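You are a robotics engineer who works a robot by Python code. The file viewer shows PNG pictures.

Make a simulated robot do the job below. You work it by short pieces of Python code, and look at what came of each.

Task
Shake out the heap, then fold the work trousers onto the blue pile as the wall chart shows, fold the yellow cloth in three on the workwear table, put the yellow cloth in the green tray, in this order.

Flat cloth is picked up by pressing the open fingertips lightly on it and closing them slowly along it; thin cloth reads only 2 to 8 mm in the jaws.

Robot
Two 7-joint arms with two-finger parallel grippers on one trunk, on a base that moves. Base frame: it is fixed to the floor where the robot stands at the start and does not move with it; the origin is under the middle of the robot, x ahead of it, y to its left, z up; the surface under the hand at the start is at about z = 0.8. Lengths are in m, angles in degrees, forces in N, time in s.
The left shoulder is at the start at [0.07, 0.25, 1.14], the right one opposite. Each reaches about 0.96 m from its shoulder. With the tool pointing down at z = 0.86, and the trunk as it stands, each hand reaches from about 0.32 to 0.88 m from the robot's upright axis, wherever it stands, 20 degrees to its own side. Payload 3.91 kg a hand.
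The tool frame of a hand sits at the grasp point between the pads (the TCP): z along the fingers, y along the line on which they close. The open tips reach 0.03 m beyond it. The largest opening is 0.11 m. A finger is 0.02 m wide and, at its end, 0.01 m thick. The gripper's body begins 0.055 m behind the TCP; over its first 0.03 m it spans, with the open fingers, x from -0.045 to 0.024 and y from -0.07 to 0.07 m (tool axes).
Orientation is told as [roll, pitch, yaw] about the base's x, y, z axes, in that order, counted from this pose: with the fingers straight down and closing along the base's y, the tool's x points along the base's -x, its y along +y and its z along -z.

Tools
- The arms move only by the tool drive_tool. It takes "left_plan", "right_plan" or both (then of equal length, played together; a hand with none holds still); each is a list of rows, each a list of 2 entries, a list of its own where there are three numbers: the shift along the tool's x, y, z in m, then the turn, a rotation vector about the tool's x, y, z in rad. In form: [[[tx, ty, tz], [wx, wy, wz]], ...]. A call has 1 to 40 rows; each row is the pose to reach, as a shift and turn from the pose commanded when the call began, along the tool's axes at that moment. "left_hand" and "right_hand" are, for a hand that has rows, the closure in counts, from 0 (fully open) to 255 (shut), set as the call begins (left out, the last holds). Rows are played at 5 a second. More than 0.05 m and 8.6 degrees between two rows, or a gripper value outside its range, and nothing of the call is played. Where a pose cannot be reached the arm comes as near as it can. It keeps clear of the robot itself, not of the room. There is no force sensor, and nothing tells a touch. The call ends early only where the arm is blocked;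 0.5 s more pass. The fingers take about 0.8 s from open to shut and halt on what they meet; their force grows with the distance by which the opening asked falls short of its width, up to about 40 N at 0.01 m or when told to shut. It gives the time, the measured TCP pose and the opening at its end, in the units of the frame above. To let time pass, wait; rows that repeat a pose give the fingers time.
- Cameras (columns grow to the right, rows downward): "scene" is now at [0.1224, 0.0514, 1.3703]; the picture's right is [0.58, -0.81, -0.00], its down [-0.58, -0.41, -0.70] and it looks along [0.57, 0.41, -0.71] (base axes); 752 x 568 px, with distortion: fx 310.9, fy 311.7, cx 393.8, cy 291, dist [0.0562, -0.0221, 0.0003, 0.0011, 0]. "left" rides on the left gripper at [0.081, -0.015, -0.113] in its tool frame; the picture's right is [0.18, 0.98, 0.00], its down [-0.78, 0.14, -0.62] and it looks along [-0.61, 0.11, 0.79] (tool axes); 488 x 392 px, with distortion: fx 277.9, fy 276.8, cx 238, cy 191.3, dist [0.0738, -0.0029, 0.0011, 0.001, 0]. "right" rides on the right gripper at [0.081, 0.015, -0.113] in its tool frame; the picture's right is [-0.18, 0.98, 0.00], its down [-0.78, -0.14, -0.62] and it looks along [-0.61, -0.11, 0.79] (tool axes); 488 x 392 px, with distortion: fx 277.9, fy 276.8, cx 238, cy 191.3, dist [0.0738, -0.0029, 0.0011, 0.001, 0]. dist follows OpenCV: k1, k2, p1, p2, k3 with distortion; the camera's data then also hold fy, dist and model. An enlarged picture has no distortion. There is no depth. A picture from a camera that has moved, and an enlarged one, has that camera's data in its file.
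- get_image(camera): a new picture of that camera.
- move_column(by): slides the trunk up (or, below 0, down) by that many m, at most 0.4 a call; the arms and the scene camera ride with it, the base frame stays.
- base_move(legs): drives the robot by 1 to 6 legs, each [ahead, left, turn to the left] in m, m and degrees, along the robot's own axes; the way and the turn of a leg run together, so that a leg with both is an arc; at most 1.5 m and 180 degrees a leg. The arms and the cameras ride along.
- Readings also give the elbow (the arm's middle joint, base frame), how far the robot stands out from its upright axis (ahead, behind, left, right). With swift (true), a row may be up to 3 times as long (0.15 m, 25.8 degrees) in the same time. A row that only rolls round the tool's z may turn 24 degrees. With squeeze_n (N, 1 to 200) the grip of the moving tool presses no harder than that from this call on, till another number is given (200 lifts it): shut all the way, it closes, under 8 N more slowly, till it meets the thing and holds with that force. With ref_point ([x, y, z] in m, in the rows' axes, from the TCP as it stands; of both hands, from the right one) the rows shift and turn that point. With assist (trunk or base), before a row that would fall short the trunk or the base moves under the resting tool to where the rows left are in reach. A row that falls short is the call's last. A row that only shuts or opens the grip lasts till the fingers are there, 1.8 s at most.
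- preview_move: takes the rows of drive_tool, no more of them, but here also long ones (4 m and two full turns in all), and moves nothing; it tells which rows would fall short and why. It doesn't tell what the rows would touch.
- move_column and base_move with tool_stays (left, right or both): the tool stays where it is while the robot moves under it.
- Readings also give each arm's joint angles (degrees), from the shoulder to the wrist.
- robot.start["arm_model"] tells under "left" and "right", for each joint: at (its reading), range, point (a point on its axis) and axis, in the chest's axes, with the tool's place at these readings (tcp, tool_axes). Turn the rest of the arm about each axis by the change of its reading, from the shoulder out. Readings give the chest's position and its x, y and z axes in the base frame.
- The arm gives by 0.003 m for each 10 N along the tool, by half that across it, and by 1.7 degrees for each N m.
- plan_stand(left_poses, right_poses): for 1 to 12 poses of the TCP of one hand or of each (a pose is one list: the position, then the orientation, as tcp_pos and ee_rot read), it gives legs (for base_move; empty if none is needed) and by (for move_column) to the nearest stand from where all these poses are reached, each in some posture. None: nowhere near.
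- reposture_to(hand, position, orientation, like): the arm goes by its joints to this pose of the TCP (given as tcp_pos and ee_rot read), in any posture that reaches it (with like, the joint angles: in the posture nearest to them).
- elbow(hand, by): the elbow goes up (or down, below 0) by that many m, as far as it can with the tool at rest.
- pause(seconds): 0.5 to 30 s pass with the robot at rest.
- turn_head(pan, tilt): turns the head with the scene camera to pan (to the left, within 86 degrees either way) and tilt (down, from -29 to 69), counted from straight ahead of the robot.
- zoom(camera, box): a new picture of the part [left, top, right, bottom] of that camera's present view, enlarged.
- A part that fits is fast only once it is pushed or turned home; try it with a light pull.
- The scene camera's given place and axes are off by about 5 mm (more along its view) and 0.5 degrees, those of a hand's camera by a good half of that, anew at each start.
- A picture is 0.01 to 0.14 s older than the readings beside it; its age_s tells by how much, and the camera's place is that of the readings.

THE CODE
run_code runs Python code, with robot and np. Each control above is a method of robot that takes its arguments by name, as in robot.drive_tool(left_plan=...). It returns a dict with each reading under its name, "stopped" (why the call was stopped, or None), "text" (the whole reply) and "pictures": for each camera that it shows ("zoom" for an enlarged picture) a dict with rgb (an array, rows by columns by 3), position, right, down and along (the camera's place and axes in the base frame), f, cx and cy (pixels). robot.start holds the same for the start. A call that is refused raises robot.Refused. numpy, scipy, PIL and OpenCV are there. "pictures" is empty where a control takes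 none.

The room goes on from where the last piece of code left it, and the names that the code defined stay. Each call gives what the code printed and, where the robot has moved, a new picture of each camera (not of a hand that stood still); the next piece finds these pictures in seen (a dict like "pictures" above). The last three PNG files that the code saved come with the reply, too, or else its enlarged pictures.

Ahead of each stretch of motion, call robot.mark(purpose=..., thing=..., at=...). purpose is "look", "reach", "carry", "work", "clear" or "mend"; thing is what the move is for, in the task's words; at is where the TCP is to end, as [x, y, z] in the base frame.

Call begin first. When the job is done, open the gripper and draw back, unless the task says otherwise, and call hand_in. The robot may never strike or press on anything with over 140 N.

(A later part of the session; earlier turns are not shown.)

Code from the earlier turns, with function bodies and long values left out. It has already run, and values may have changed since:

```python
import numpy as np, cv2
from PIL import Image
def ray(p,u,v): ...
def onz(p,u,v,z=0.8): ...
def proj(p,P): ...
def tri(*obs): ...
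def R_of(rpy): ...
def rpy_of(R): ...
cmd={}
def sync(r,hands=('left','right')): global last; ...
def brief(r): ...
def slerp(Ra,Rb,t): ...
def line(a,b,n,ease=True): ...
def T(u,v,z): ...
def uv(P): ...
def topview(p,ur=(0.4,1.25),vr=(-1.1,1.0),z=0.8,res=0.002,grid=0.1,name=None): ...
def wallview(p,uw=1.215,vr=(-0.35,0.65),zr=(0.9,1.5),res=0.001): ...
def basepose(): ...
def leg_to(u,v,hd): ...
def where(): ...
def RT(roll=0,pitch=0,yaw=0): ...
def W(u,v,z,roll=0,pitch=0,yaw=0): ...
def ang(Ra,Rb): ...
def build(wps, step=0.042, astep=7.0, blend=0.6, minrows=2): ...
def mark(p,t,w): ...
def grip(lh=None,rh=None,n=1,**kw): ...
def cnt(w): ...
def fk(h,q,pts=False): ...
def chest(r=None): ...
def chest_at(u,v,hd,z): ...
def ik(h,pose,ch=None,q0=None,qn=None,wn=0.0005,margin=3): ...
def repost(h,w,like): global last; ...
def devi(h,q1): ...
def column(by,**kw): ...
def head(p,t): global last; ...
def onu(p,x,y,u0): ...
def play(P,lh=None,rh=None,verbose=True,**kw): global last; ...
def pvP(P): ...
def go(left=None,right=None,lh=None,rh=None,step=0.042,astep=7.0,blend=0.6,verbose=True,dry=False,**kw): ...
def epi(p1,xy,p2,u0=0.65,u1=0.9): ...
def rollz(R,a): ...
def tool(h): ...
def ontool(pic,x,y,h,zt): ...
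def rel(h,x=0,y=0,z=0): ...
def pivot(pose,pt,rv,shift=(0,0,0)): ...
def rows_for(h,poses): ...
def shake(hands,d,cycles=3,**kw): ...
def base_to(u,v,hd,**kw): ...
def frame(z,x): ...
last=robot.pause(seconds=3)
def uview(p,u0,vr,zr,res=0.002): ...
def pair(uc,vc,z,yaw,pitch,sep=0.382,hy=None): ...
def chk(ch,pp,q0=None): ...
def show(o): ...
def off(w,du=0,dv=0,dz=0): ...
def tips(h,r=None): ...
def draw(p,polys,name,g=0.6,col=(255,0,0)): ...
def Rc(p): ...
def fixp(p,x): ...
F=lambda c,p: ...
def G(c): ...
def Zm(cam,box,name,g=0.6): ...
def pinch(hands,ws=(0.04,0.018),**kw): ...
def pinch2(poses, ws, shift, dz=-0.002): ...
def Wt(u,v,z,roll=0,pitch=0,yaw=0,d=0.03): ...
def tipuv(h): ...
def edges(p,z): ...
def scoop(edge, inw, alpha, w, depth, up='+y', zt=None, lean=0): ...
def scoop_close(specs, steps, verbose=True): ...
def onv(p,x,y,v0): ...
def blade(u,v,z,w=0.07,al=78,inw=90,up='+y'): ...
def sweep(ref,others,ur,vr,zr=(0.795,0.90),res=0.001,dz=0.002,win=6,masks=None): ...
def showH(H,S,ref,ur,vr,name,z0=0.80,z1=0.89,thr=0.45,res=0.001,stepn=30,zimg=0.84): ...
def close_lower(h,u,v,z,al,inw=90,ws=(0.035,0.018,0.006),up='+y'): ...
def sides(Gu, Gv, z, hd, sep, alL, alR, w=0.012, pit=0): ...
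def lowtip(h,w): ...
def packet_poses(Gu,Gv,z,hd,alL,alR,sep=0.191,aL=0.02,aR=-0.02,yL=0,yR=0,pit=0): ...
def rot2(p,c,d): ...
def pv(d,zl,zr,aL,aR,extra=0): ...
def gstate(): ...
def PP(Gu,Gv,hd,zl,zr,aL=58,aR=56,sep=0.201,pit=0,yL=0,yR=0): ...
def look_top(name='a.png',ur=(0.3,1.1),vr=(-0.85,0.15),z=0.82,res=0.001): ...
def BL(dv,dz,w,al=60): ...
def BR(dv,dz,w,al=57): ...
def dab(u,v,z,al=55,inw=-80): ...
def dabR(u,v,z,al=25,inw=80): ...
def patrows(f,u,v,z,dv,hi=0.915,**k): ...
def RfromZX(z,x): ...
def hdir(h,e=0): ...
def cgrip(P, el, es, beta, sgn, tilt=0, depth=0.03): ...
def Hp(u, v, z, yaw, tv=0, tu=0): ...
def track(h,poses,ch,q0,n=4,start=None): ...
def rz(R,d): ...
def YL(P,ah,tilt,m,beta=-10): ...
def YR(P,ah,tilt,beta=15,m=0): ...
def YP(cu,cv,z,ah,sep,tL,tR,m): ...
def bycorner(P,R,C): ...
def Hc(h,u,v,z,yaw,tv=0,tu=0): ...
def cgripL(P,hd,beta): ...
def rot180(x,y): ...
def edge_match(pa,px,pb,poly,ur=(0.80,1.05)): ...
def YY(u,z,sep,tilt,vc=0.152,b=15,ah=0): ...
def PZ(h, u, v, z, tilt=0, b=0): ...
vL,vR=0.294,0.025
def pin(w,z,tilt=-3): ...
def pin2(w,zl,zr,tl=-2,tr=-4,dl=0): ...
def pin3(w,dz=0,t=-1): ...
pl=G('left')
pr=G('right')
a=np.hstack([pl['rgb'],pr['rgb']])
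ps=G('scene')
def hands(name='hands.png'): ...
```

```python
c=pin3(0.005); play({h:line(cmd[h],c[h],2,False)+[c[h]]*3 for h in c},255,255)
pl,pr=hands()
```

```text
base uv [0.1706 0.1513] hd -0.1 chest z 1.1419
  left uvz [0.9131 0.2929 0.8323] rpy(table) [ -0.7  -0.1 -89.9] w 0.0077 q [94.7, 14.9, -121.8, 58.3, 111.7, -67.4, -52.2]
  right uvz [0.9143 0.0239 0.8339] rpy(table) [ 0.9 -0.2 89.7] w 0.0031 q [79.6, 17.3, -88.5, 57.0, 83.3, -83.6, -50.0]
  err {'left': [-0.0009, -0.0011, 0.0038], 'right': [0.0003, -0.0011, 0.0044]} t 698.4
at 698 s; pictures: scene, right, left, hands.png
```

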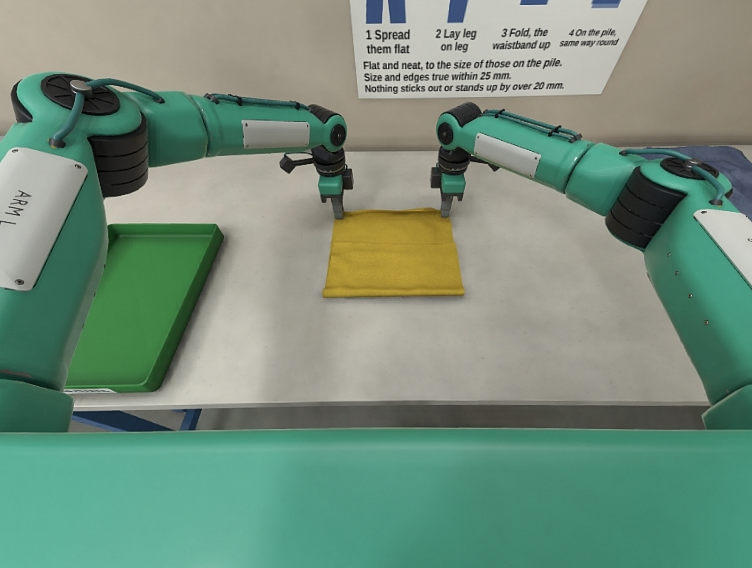

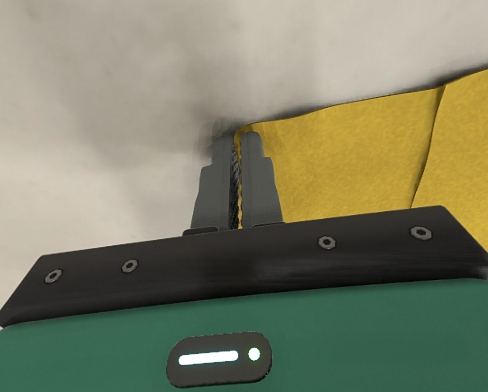

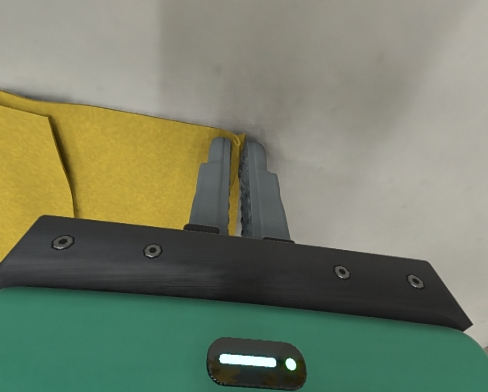

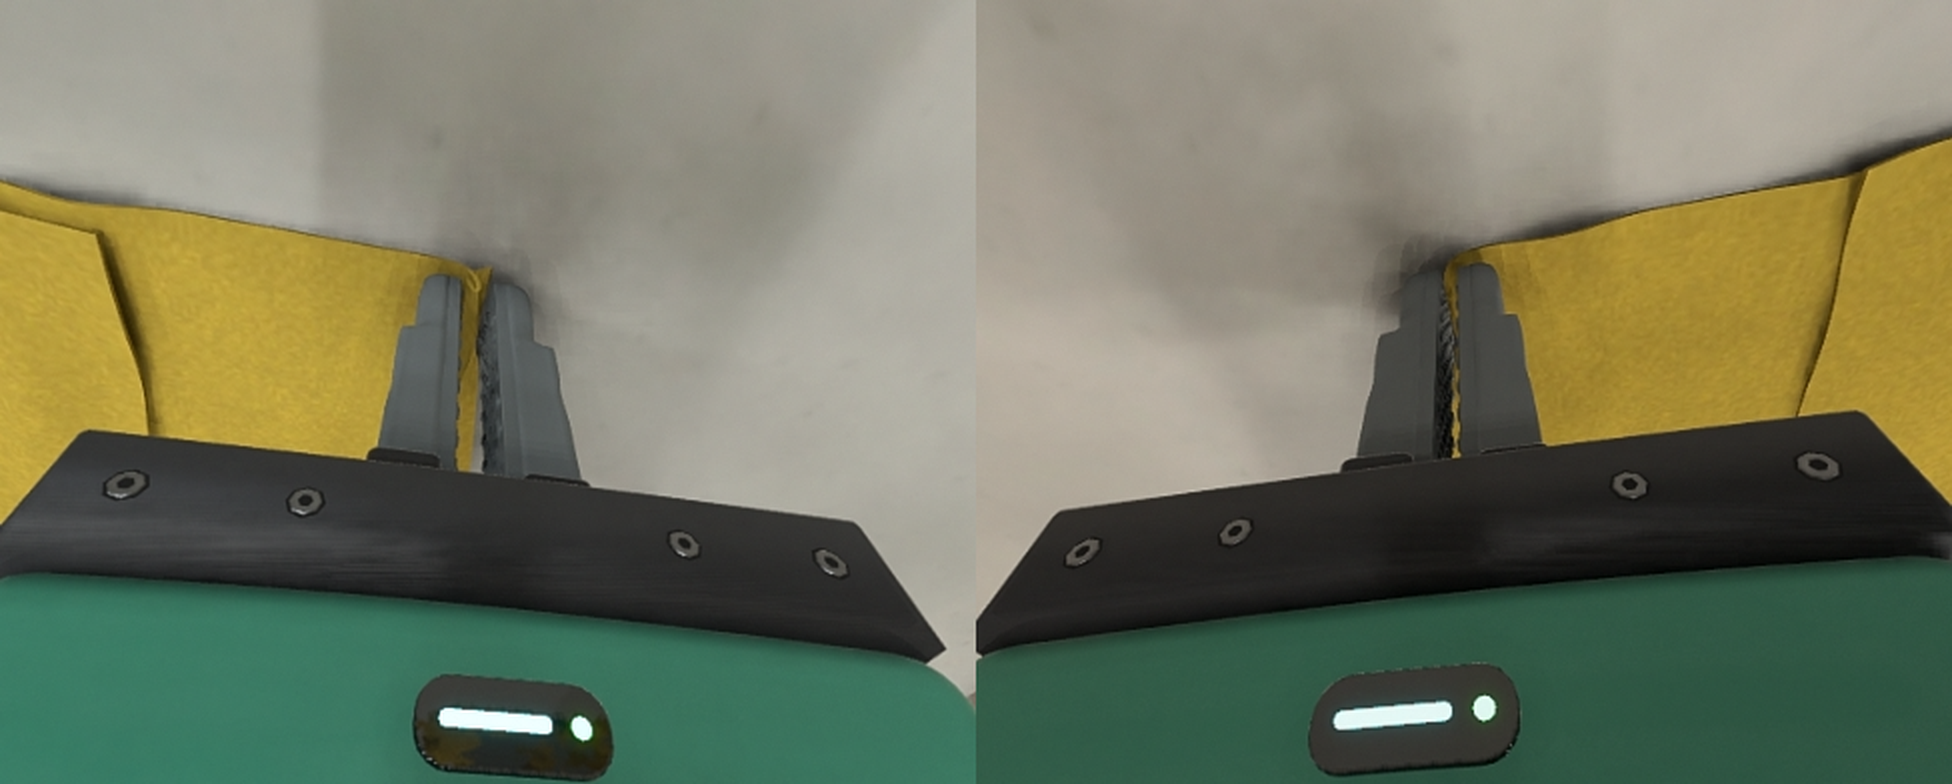

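```python
A={'left':PZ('left',0.885,vL,0.862,5),'right':PZ('right',0.885,vR,0.862,5)}
mark('work','yellow cloth',A['right'])
M={'left':PZ('left',0.910,vL,0.82,0),'right':PZ('right',0.910,vR,0.82,0)}
play({h:line(cmd[h],M[h],3,False)+line(M[h],A[h],4,False) for h in A},255,255)
pl,pr=hands()
Zm('scene',[300,150,490,310],'z.png',0.8)
```

```text
base uv [0.1707 0.1513] hd -0.1 chest z 1.1392
  left uvz [0.8813 0.2943 0.8934] rpy(table) [  4.6   0.  -89.9] w 0.0033 q [104.7, 20.5, -124.4, 75.4, 108.5, -63.2, -42.1]
  right uvz [0.883  0.0233 0.8904] rpy(table) [-4.6  0.  89.8] w 0.0031 q [83.7, 24.6, -88.1, 74.4, 80.9, -84.6, -39.8]
  err {'left': [-0.0011, 0.0003, 0.0015], 'right': [0.0006, -0.0017, -0.0015]} t 700.5
at 701 s; pictures: scene, right, left, hands.png, z.png
```

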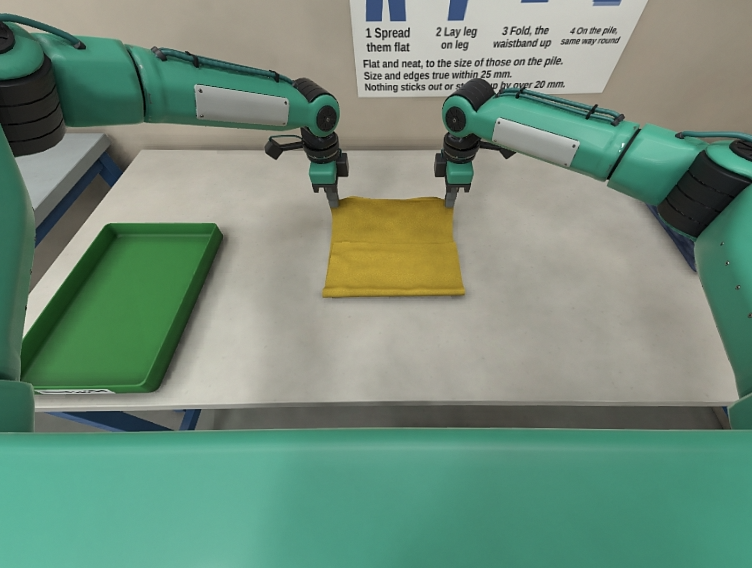

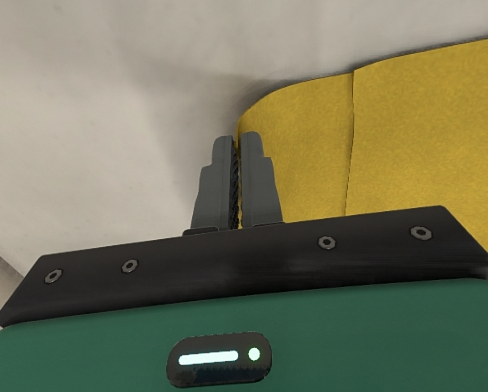

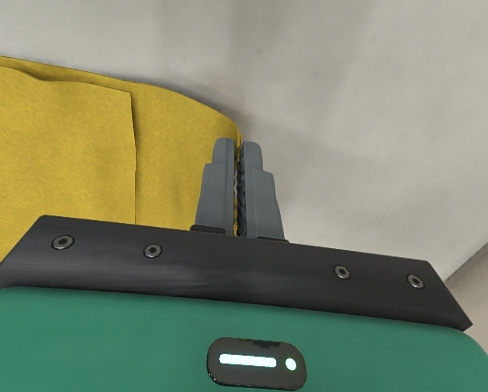

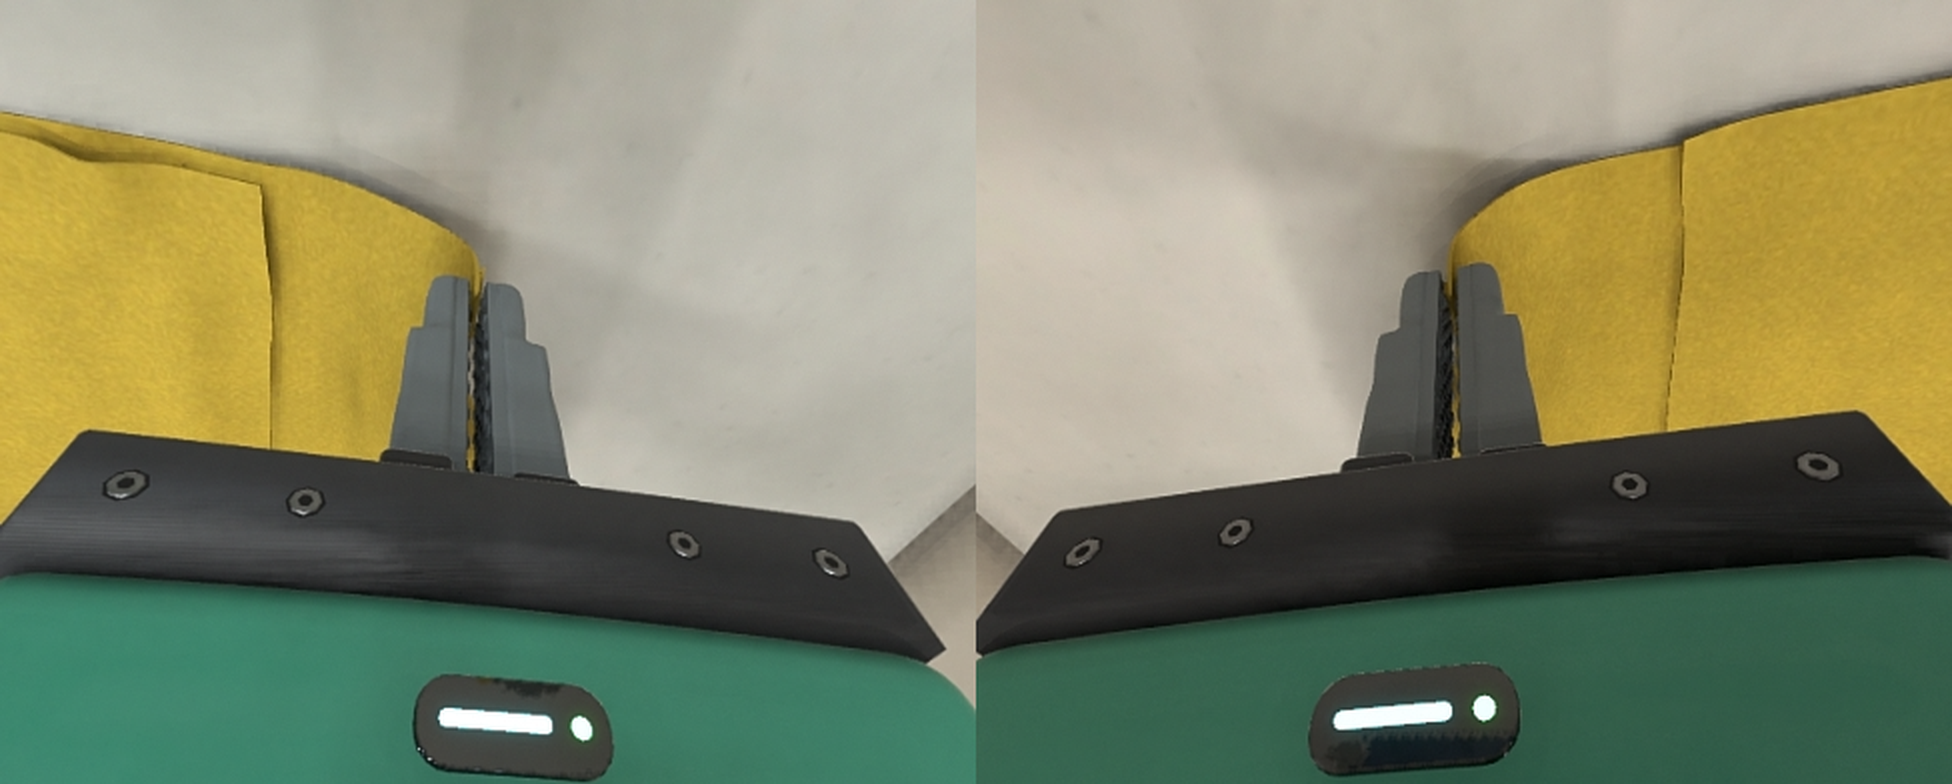

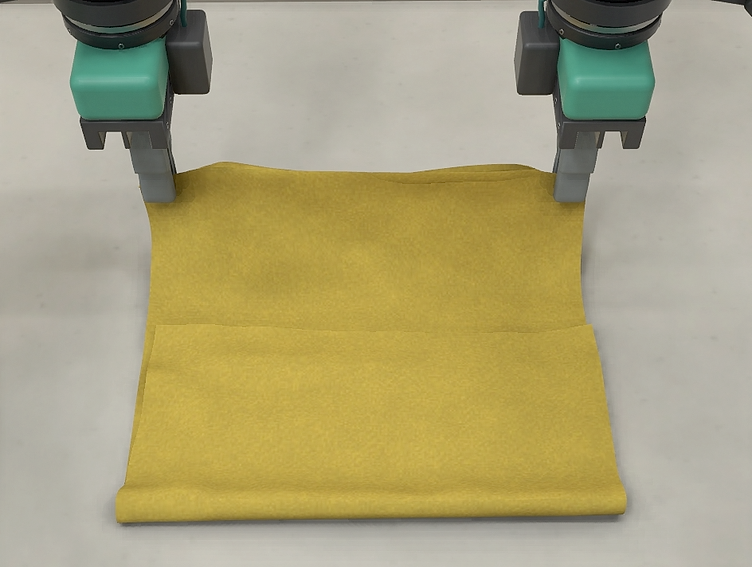

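```python
arc=[(0.845,0.888,10),(0.80,0.893,18),(0.76,0.877,26),(0.732,0.85,32),(0.715,0.82,36)]
WP={h:[PZ(h,u,(vL if h=='left' else vR),z,t) for u,z,t in arc] for h in ('left','right')}
go(left=WP['left'],right=WP['right'],dry=True)
for h in WP:
    q=np.array(last[h+'_joints']) if h+'_joints' in last else None
    print(h,q)
print([k for k in last])
```

```text
every row is in reach
left None
right None
['stopped', 'text', 'clock', 'left_tcp_pos', 'left_ee_rot', 'left_width', 'left_joint angles', 'left_elbow', 'right_tcp_pos', 'right_ee_rot', 'right_width', 'right_joint angles', 'right_elbow', "left joints allow a turn about the tool's z of", "right joints allow a turn about the tool's z of", 'trunk travel left (down, up)', 'robot x, y, heading', 'stands out', 'chest position', 'chest axes', 'head pan, tilt', 'pictures']
at 701 s; pictures: scene
```

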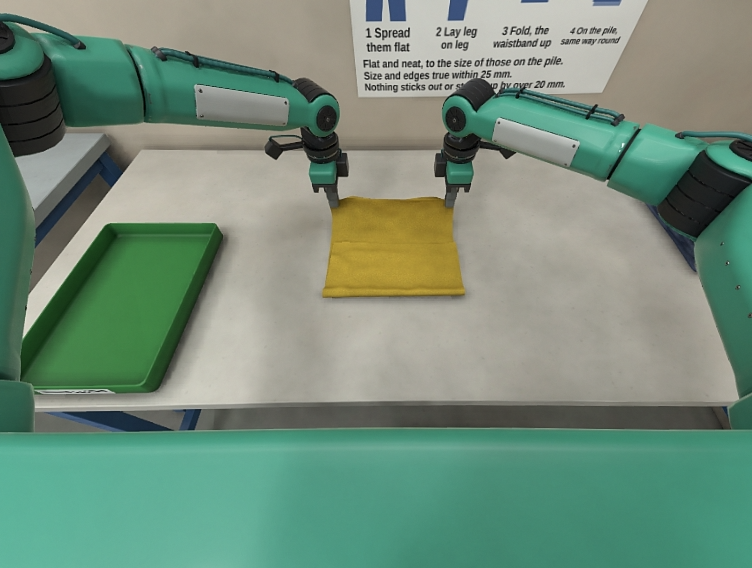

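```python
for h in WP:
    for o in track(h,WP[h],chest(),last[h+'_joint angles'],3,cmd[h]):
        print(h,np.round(o[0]),round(o[1],4),round(o[2],2),np.round(o[3],3))
print(robot.start['arm_model']['left'])
```

```text
left [ 111.   25. -127.   89.  102.  -58.  -32.] 0.0 0.0 [0.59 0.55 1.26]
left [ 116.   28. -130.  104.   88.  -53.  -15.] 0.0 0.0 [0.57 0.57 1.29]
left [ 116.   29. -132.  116.   68.  -53.    5.] 0.0 0.0 [0.57 0.58 1.28]
left [ 112.   30. -133.  123.   51.  -58.   19.] 0.0 0.0 [0.58 0.59 1.26]
left [ 106.   30. -134.  126.   39.  -63.   27.] 0.0 0.0 [0.59 0.59 1.22]
right [ 85.  30. -88.  88.  77. -84. -31.] 0.0 0.0 [ 0.6  -0.28  1.11]
right [ 85.  35. -89. 104.  69. -83. -20.] 0.0 0.0 [ 0.58 -0.31  1.11]
right [ 83.  38. -92. 116.  56. -82. -10.] 0.0 0.0 [ 0.56 -0.33  1.1 ]
right [ 79.  40. -95. 122.  44. -82.  -3.] 0.0 0.0 [ 0.56 -0.34  1.08]
right [ 75.  40. -98. 125.  34. -82.   2.] 0.0 0.0 [ 0.55 -0.34  1.05]
{'at': [3.65, 107.19, 14.07, 102.06, 110.92, -102.94, 16.08], 'range': [[-66.0, 170.0], [-23.0, 147.0], [-147.0, 147.0], [2.0, 144.0], [-164.0, 164.0], [-115.0, 115.0], [-172.0, 172.0]], 'point': [[0.0665, 0.172, 0.0009], [0.0665, 0.2476, 0.0011], [0.0641, 0.3621, 0.0367], [0.0776, 0.628, 0.1258], [0.192, 0.6144, 0.1598], [0.4273, 0.5463, 0.2171], [0.4276, 0.5465, 0.1621]], 'axis': [[0.0, -1.0, -0.0021], [0.9978, -0.0001, 0.0668], [0.0197, -0.9547, -0.297], [0.3045, 0.2887, -0.9077], [-0.9354, 0.2703, -0.2278], [-0.2765, -0.961, -0.0049], [-0.0053, -0.0036, 1.0]], 'slides': [False, False, False, False, False, False, False], 'tcp': [0.4283, 0.547, 0.0271], 'tool_axes': [[-1.0, -0.0004, -0.0053], [-0.0004, 1.0, 0.0036], [0.0053, 0.0036, -1.0]]}
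at 701 s; pictures: none, as the robot has not moved
```

```python
mark('work','yellow cloth',WP['right'][3])
go(left=WP['left'][:4],right=WP['right'][:4],step=0.025,astep=5)
pl,pr=hands()
pz=Zm('scene',[300,170,490,320],'z.png',0.8)
```

```text
base uv [0.1705 0.1512] hd -0.1 chest z 1.14
  left uvz [0.716  0.2944 0.8771] rpy(table) [ 31.7  -0.1 -89.9] w 0.0033 q [105.5, 34.4, -125.1, 123.3, 50.6, -63.8, 13.1]
  right uvz [0.7143 0.0255 0.8724] rpy(table) [-31.8  -0.2  89.7] w 0.0031 q [79.9, 40.0, -96.1, 122.9, 44.3, -81.5, -1.5]
  err {'left': [-0.0001, 0.0004, 0.0017], 'right': [-0.0018, 0.0005, -0.003]} t 703.4
at 704 s; pictures: scene, right, left, hands.png, z.png
```

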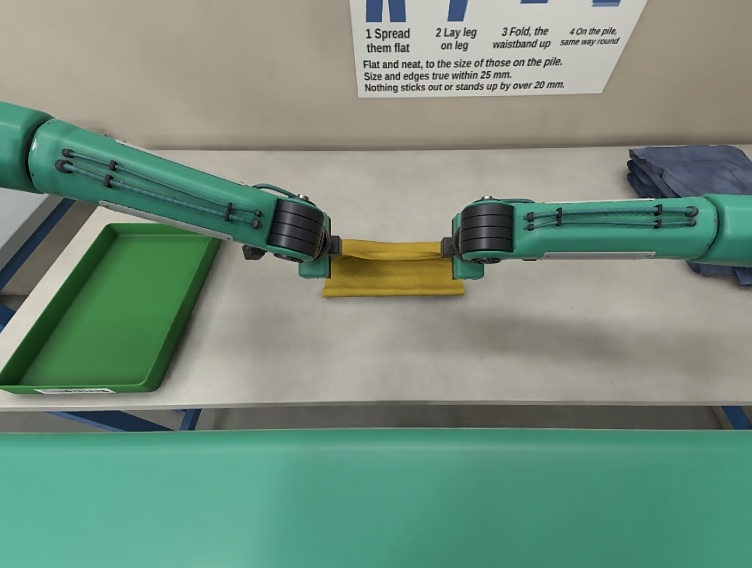

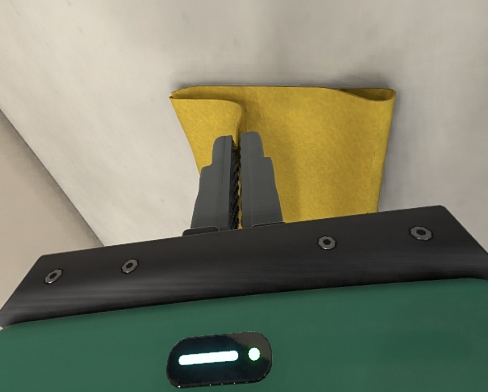

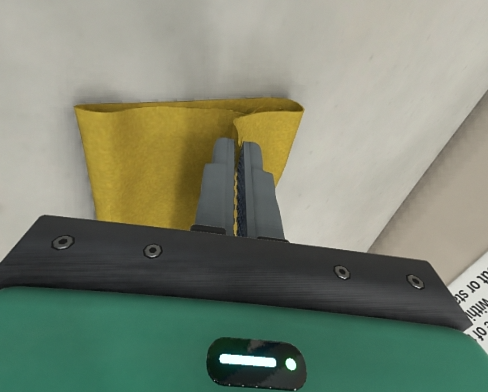

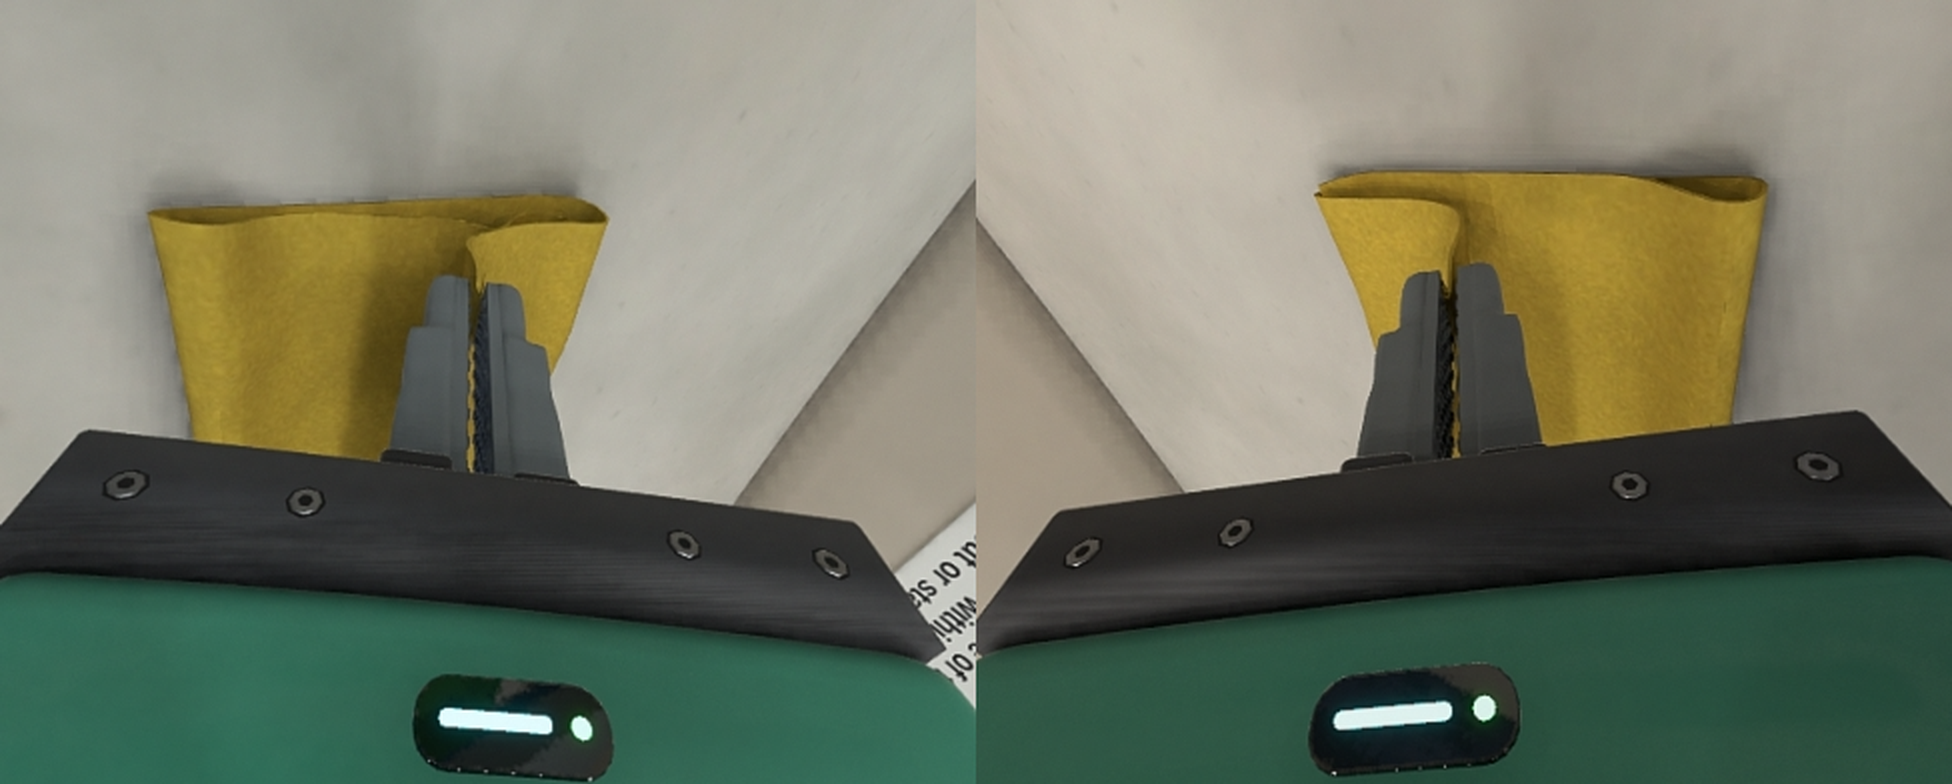

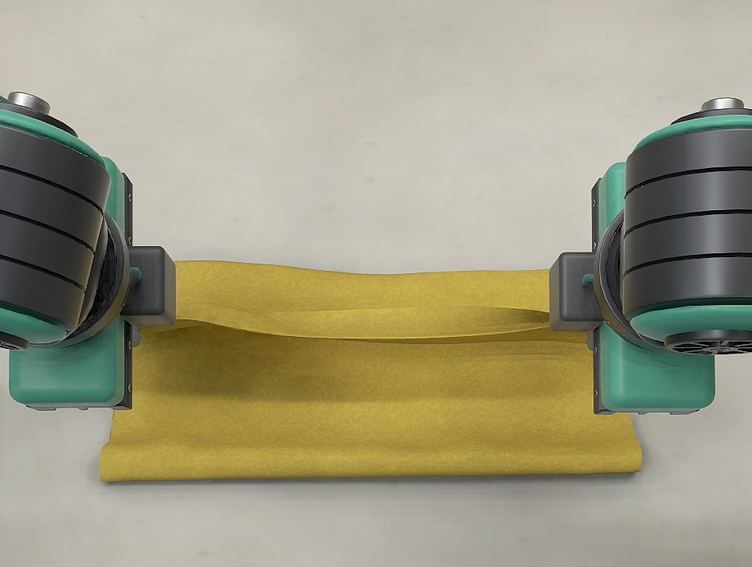

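```python
for z in (0.806,0.812):
    print(z,'L near',uv(onz(pl,75,106,z)).round(4),'L far',uv(onz(pl,304,109,z)).round(4))
    print(z,'R near',uv(onz(pr,396,92.5,z)).round(4),'R far',uv(onz(pr,169.5,97,z)).round(4))
    for x,y in((100,478),(641,467),(200,261),(370,274),(530,269)): print('  scene',(x,y),uv(onz(pz,x,y,z)).round(4))
Zm('left',[200,80,320,176],'zl.png',0.8);Zm('right',[150,70,270,166],'zr.png',0.8)
```

```text
0.806 L near [0.6595 0.3057 0.806 ] L far [0.8284 0.2957 0.806 ]
0.806 R near [0.6607 0.0053 0.806 ] R far [0.8207 0.0122 0.806 ]
  scene (100, 478) [0.6607 0.3055 0.806 ]
  scene (641, 467) [0.6658 0.0048 0.806 ]
  scene (200, 261) [0.8256 0.2628 0.806 ]
  scene (370, 274) [0.8135 0.1551 0.806 ]
  scene (530, 269) [0.8169 0.0543 0.806 ]
0.812 L near [0.659  0.3083 0.812 ] L far [0.8215 0.2987 0.812 ]
0.812 R near [0.6601 0.0029 0.812 ] R far [0.8138 0.0095 0.812 ]
  scene (100, 478) [0.6567 0.3038 0.812 ]
  scene (641, 467) [0.6618 0.0064 0.812 ]
  scene (200, 261) [0.8198 0.2616 0.812 ]
  scene (370, 274) [0.8078 0.1551 0.812 ]
  scene (530, 269) [0.8112 0.0554 0.812 ]
at 704 s; pictures: zl.png, zr.png
```

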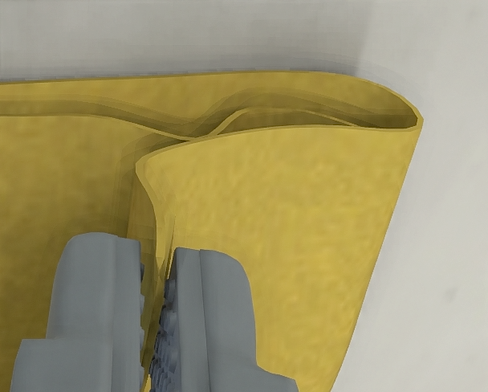

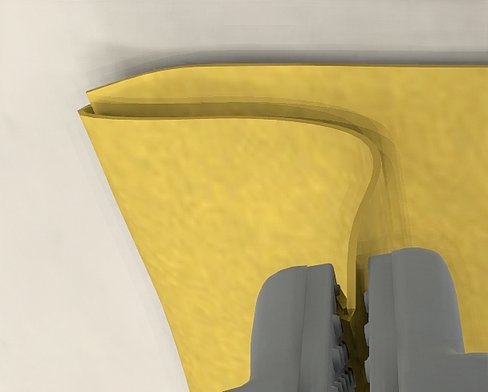

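```python
B1={'left':PZ('left',0.716,vL,0.83,35),'right':PZ('right',0.714,vR,0.832,35)}
B2={'left':PZ('left',0.708,vL,0.815,38),'right':PZ('right',0.706,vR,0.818,38)}
mark('work','yellow cloth',B2['right'])
play({h:line(cmd[h],B1[h],2,False)+line(B1[h],B2[h],2,False)+[B2[h]] for h in B1})
pl,pr=hands()
pz=Zm('scene',[300,170,490,320],'z.png',0.8)
```

```text
base uv [0.1706 0.1513] hd -0.1 chest z 1.14
  left uvz [0.6891 0.2941 0.8395] rpy(table) [ 37.9   0.  -89.8] w 0.0033 q [98.9, 33.8, -127.2, 127.4, 34.7, -69.9, 23.1]
  right uvz [0.6852 0.0237 0.8406] rpy(table) [-37.8  -0.3  89.8] w 0.0031 q [74.9, 40.4, -100.0, 127.2, 30.3, -82.8, 4.9]
  err {'left': [-0.0004, 0.0001, 0.0009], 'right': [-0.0023, -0.0013, -0.001]} t 704.9
at 705 s; pictures: scene, right, left, hands.png, z.png
```

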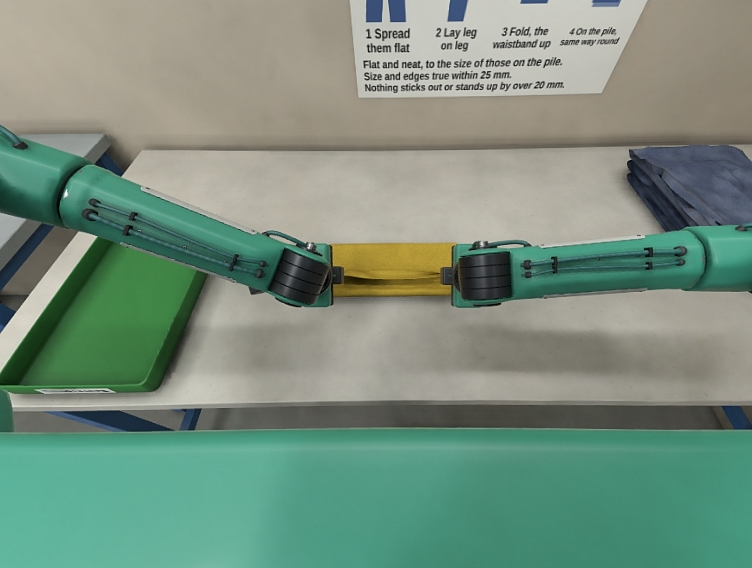

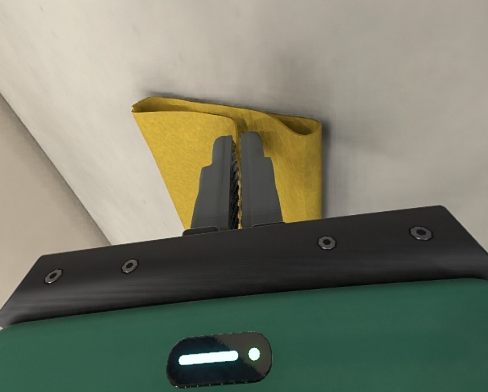

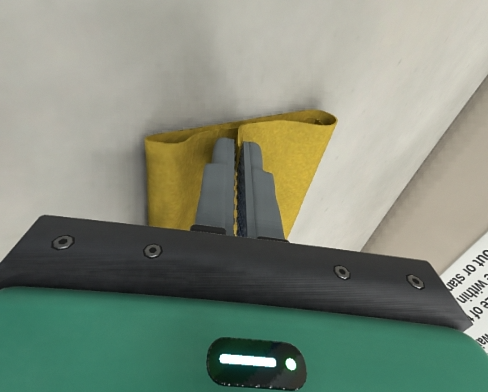

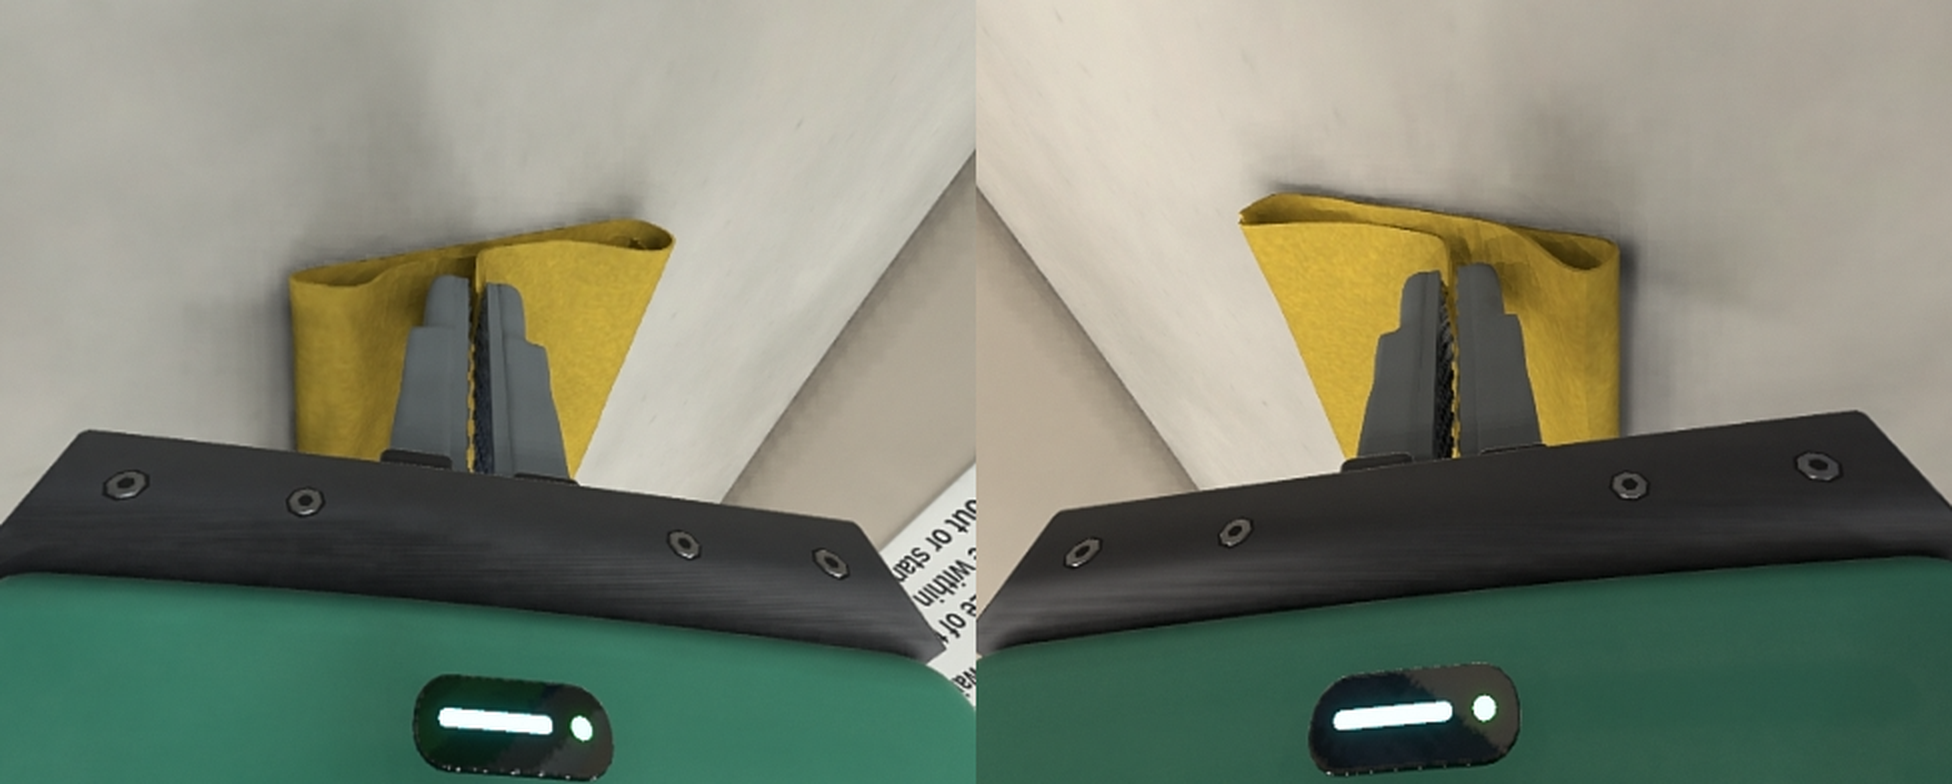

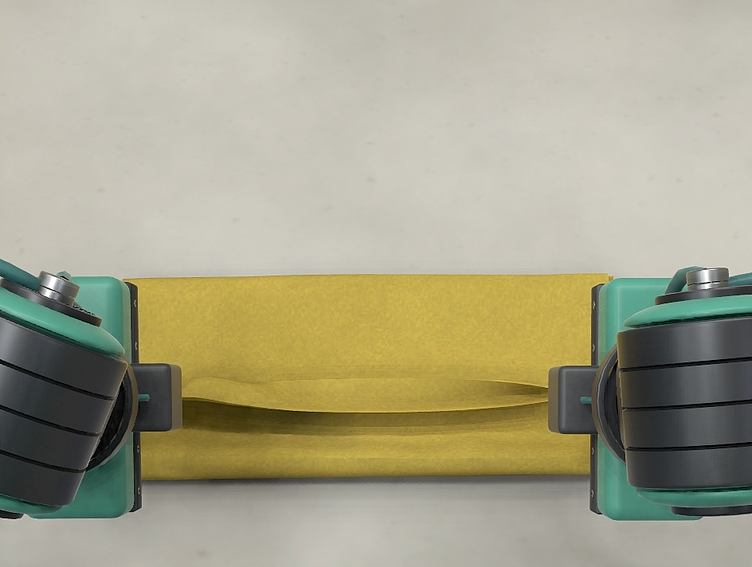

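```python
for z in (0.806,0.812):
    print(z,'L near',uv(onz(pl,145,139,z)).round(4),'L far',uv(onz(pl,337.5,119,z)).round(4))
    print(z,'R near',uv(onz(pr,321.5,124,z)).round(4),'R far',uv(onz(pr,132,109,z)).round(4))
    for x,y in((160,479),(580,474),(160,278),(370,274),(580,273)): print('  scene',(x,y),uv(onz(pz,x,y,z)).round(4))
print(uv(onz(pz,370,411,0.83)),uv(onz(pz,370,379,0.807)))
Zm('left',[230,85,350,181],'zl.png',0.8);Zm('right',[120,75,240,171],'zr.png',0.8)
```

```text
0.806 L near [0.6584 0.3048 0.806 ] L far [0.8256 0.294  0.806 ]
0.806 R near [0.6598 0.0054 0.806 ] R far [0.8226 0.0157 0.806 ]
  scene (160, 479) [0.6597 0.2721 0.806 ]
  scene (580, 474) [0.6614 0.0392 0.806 ]
  scene (160, 278) [0.8111 0.2867 0.806 ]
  scene (370, 274) [0.8135 0.1551 0.806 ]
  scene (580, 273) [0.8132 0.0232 0.806 ]
0.812 L near [0.6559 0.3084 0.812 ] L far [0.8143 0.2982 0.812 ]
0.812 R near [0.6571 0.0021 0.812 ] R far [0.8112 0.0119 0.812 ]
  scene (160, 479) [0.6557 0.2708 0.812 ]
  scene (580, 474) [0.6573 0.0405 0.812 ]
  scene (160, 278) [0.8055 0.2852 0.812 ]
  scene (370, 274) [0.8078 0.1551 0.812 ]
  scene (580, 273) [0.8075 0.0247 0.812 ]
[0.6879 0.1555 0.83  ] [0.7286 0.1554 0.807 ]
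at 705 s; pictures: zl.png, zr.png
```

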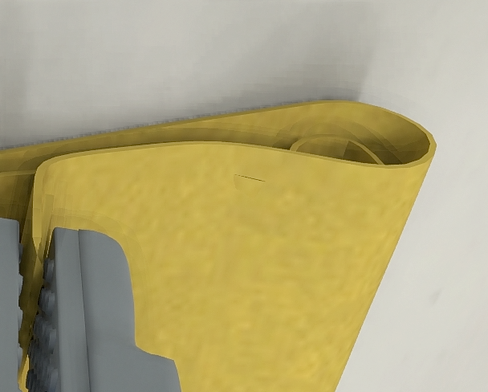

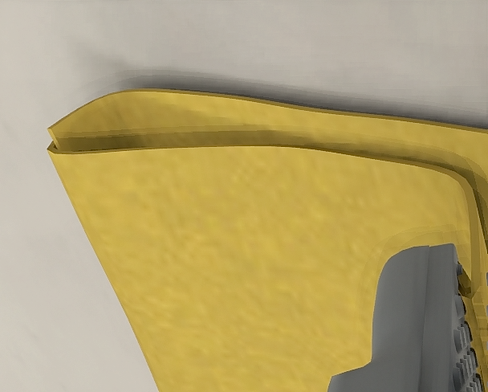

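```python
def both(u,z,t,dzr=0.002,dur=0.0,vl=None,vr=None): return {'left':PZ('left',u,vL if vl is None else vl,z,t),'right':PZ('right',u+dur,vR if vr is None else vr,z+dzr,t)}
C1=both(0.709,0.820,38); C2=both(0.685,0.828,38); C3=both(0.655,0.838,38); C4=both(0.63,0.865,34)
mark('clear','yellow cloth',C4['right'])
play({h:line(cmd[h],C1[h],2,False)+[C1[h]] for h in C1},cnt(0.014),cnt(0.014))
play({h:line(C1[h],C2[h],3,False)+line(C2[h],C3[h],3,False)+line(C3[h],C4[h],3,False) for h in C1})
pl,pr=hands()
pz=Zm('scene',[300,190,490,333],'z.png',0.8)
```

```text
base uv [0.1706 0.1513] hd -0.1 chest z 1.14
  left uvz [0.6901 0.2944 0.8455] rpy(table) [ 37.8   0.  -89.8] w 0.0133 q [99.5, 34.0, -126.9, 127.6, 35.4, -69.8, 22.7]
  right uvz [0.6891 0.0242 0.8447] rpy(table) [-37.7  -0.3  89.8] w 0.0133 q [75.3, 40.4, -99.6, 126.8, 31.0, -82.5, 4.4]
  err {'left': [-0.0004, 0.0004, 0.0019], 'right': [-0.0015, -0.0008, -0.0009]} t 705.8
base uv [0.1706 0.1513] hd -0.1 chest z 1.1404
  left uvz [0.6134 0.2946 0.891 ] rpy(table) [ 34.1   0.  -89.9] w 0.0133 q [104.5, 35.3, -124.4, 140.5, 43.2, -76.8, 26.3]
  right uvz [0.6129 0.0242 0.8893] rpy(table) [-34.1   0.1  90. ] w 0.0133 q [77.6, 40.7, -96.5, 139.4, 39.1, -93.5, 9.0]
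  err {'left': [0.0001, 0.0006, 0.0011], 'right': [-0.0003, -0.0008, -0.0026]} t 708.2
at 708 s; pictures: scene, right, left, hands.png, z.png
```

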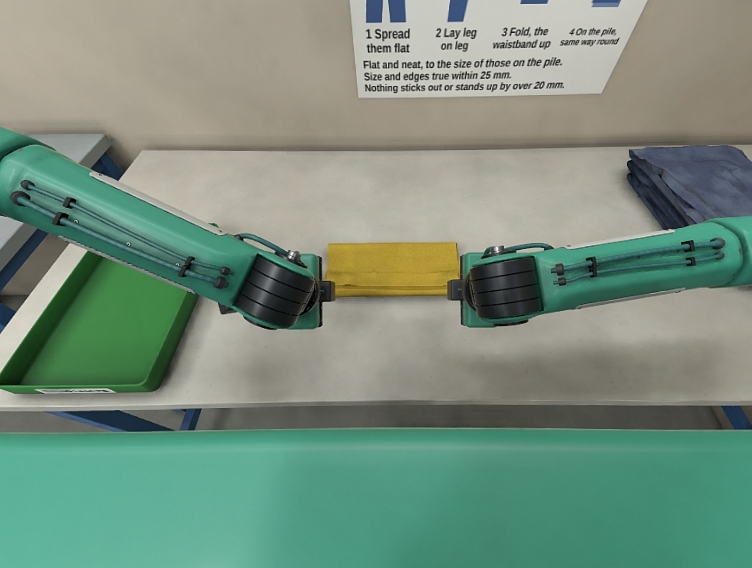

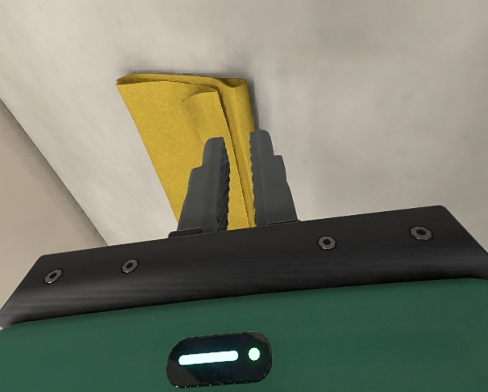

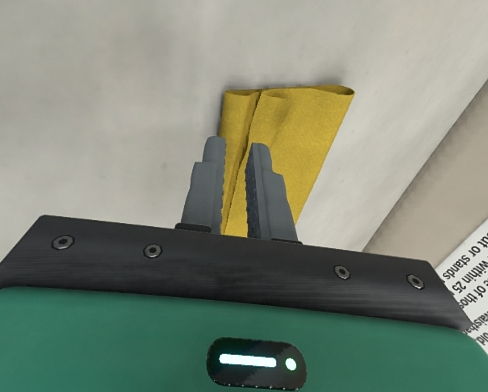

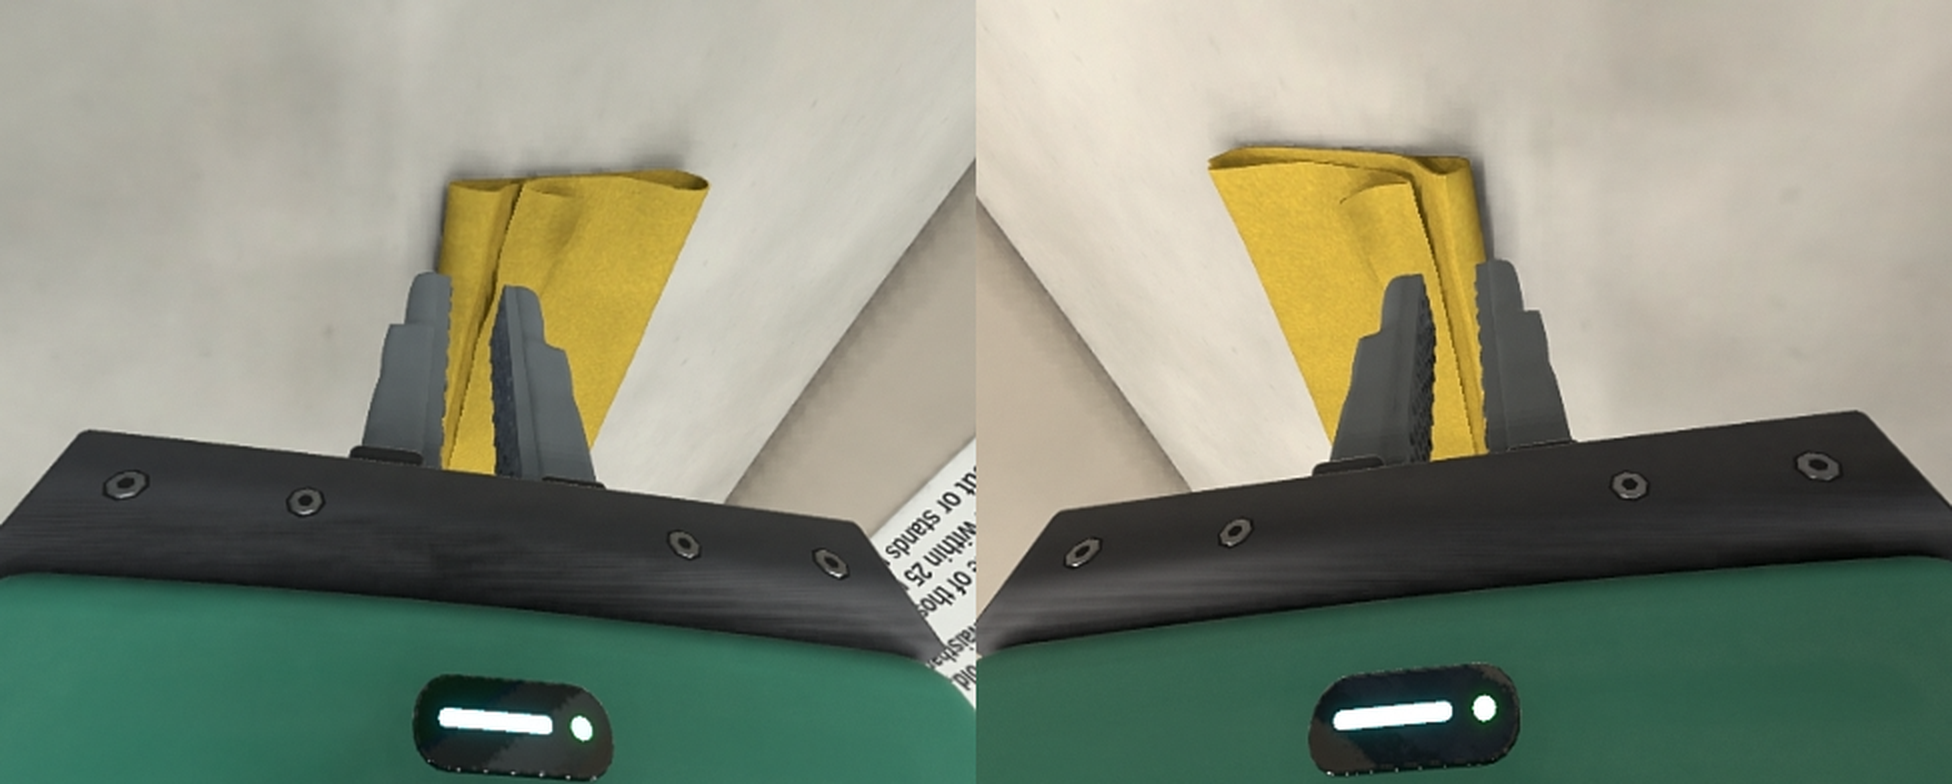

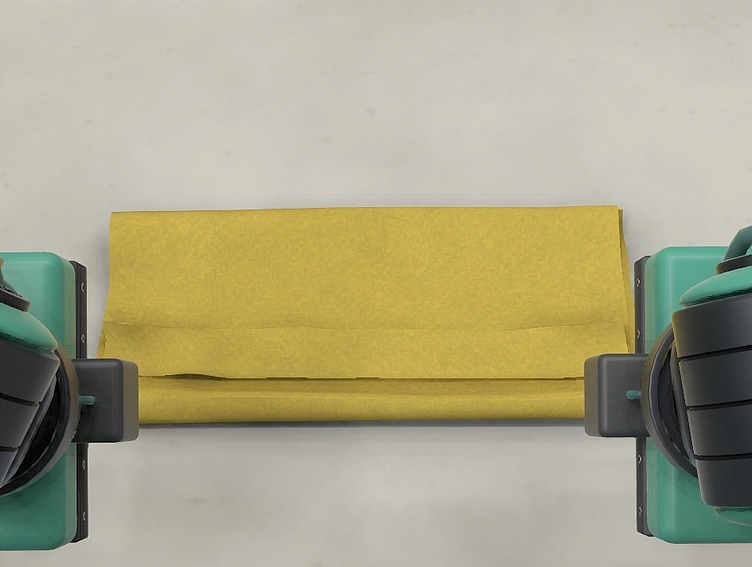

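```python
for x,y in((150,422),(370,421),(575,418),(150,377),(370,379),(575,378),(112,212),(370,208),(618,206),(370,328)): print('  scene',(x,y),uv(onz(pz,x,y,0.808)).round(4))
zl=Zm('left',[215,55,365,175],'zl.png',0.8);zr=Zm('right',[110,45,260,165],'zr.png',0.8)
print(last['stands out'], robot.start.get('stands out'))
```

```text
scene (150, 422) [0.659  0.2723 0.808 ]
  scene (370, 421) [0.6588 0.1557 0.808 ]
  scene (575, 418) [0.6599 0.0469 0.808 ]
  scene (150, 377) [0.6884 0.2751 0.808 ]
  scene (370, 379) [0.6862 0.1555 0.808 ]
  scene (575, 378) [0.686  0.0443 0.808 ]
  scene (112, 212) [0.8106 0.3097 0.808 ]
  scene (370, 208) [0.8126 0.155  0.808 ]
  scene (618, 206) [0.813 0.006 0.808]
  scene (370, 328) [0.7212 0.1554 0.808 ]
[0.477, 0.29, 0.551, 0.568] [0.536, 0.29, 0.709, 0.336]
at 708 s; pictures: zl.png, zr.png
```

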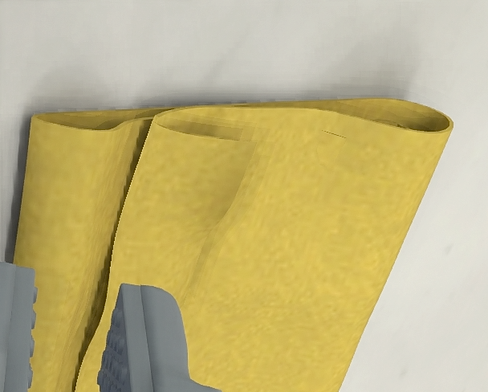

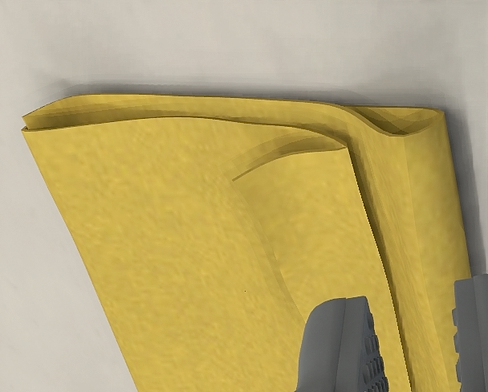

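```python
zl=Zm('left',[245,75,315,131],None,0.8);zr=Zm('right',[170,70,240,126],None,0.8)
def enh(p,s=2):
    a=p['rgb'].astype(float); g=a[...,0]*0.6+a[...,1]*0.4
    lo,hi=np.percentile(g,[2,97]); g=np.clip((g-lo)/(hi-lo),0,1)
    return (g*255).astype(np.uint8)
Image.fromarray(np.hstack([enh(zl),enh(zr)])).resize((1952,784),Image.LANCZOS).save('a.png')
s1=Zm('scene',[320,255,385,304],None);s2=Zm('scene',[405,255,470,304],None)
def enh2(p):
    a=p['rgb'].astype(float); g=a[...,0]*0.6+a[...,1]*0.4
    m=(a[...,0]>1.5*a[...,2]+20); lo,hi=np.percentile(g[m],[1,99.5]); g=np.clip((g-lo)/(hi-lo),0,1)
    return (g*255).astype(np.uint8)
Image.fromarray(np.hstack([enh2(s1),enh2(s2)])).save('b.png')
```

```text
at 708 s; pictures: a.png, b.png
```

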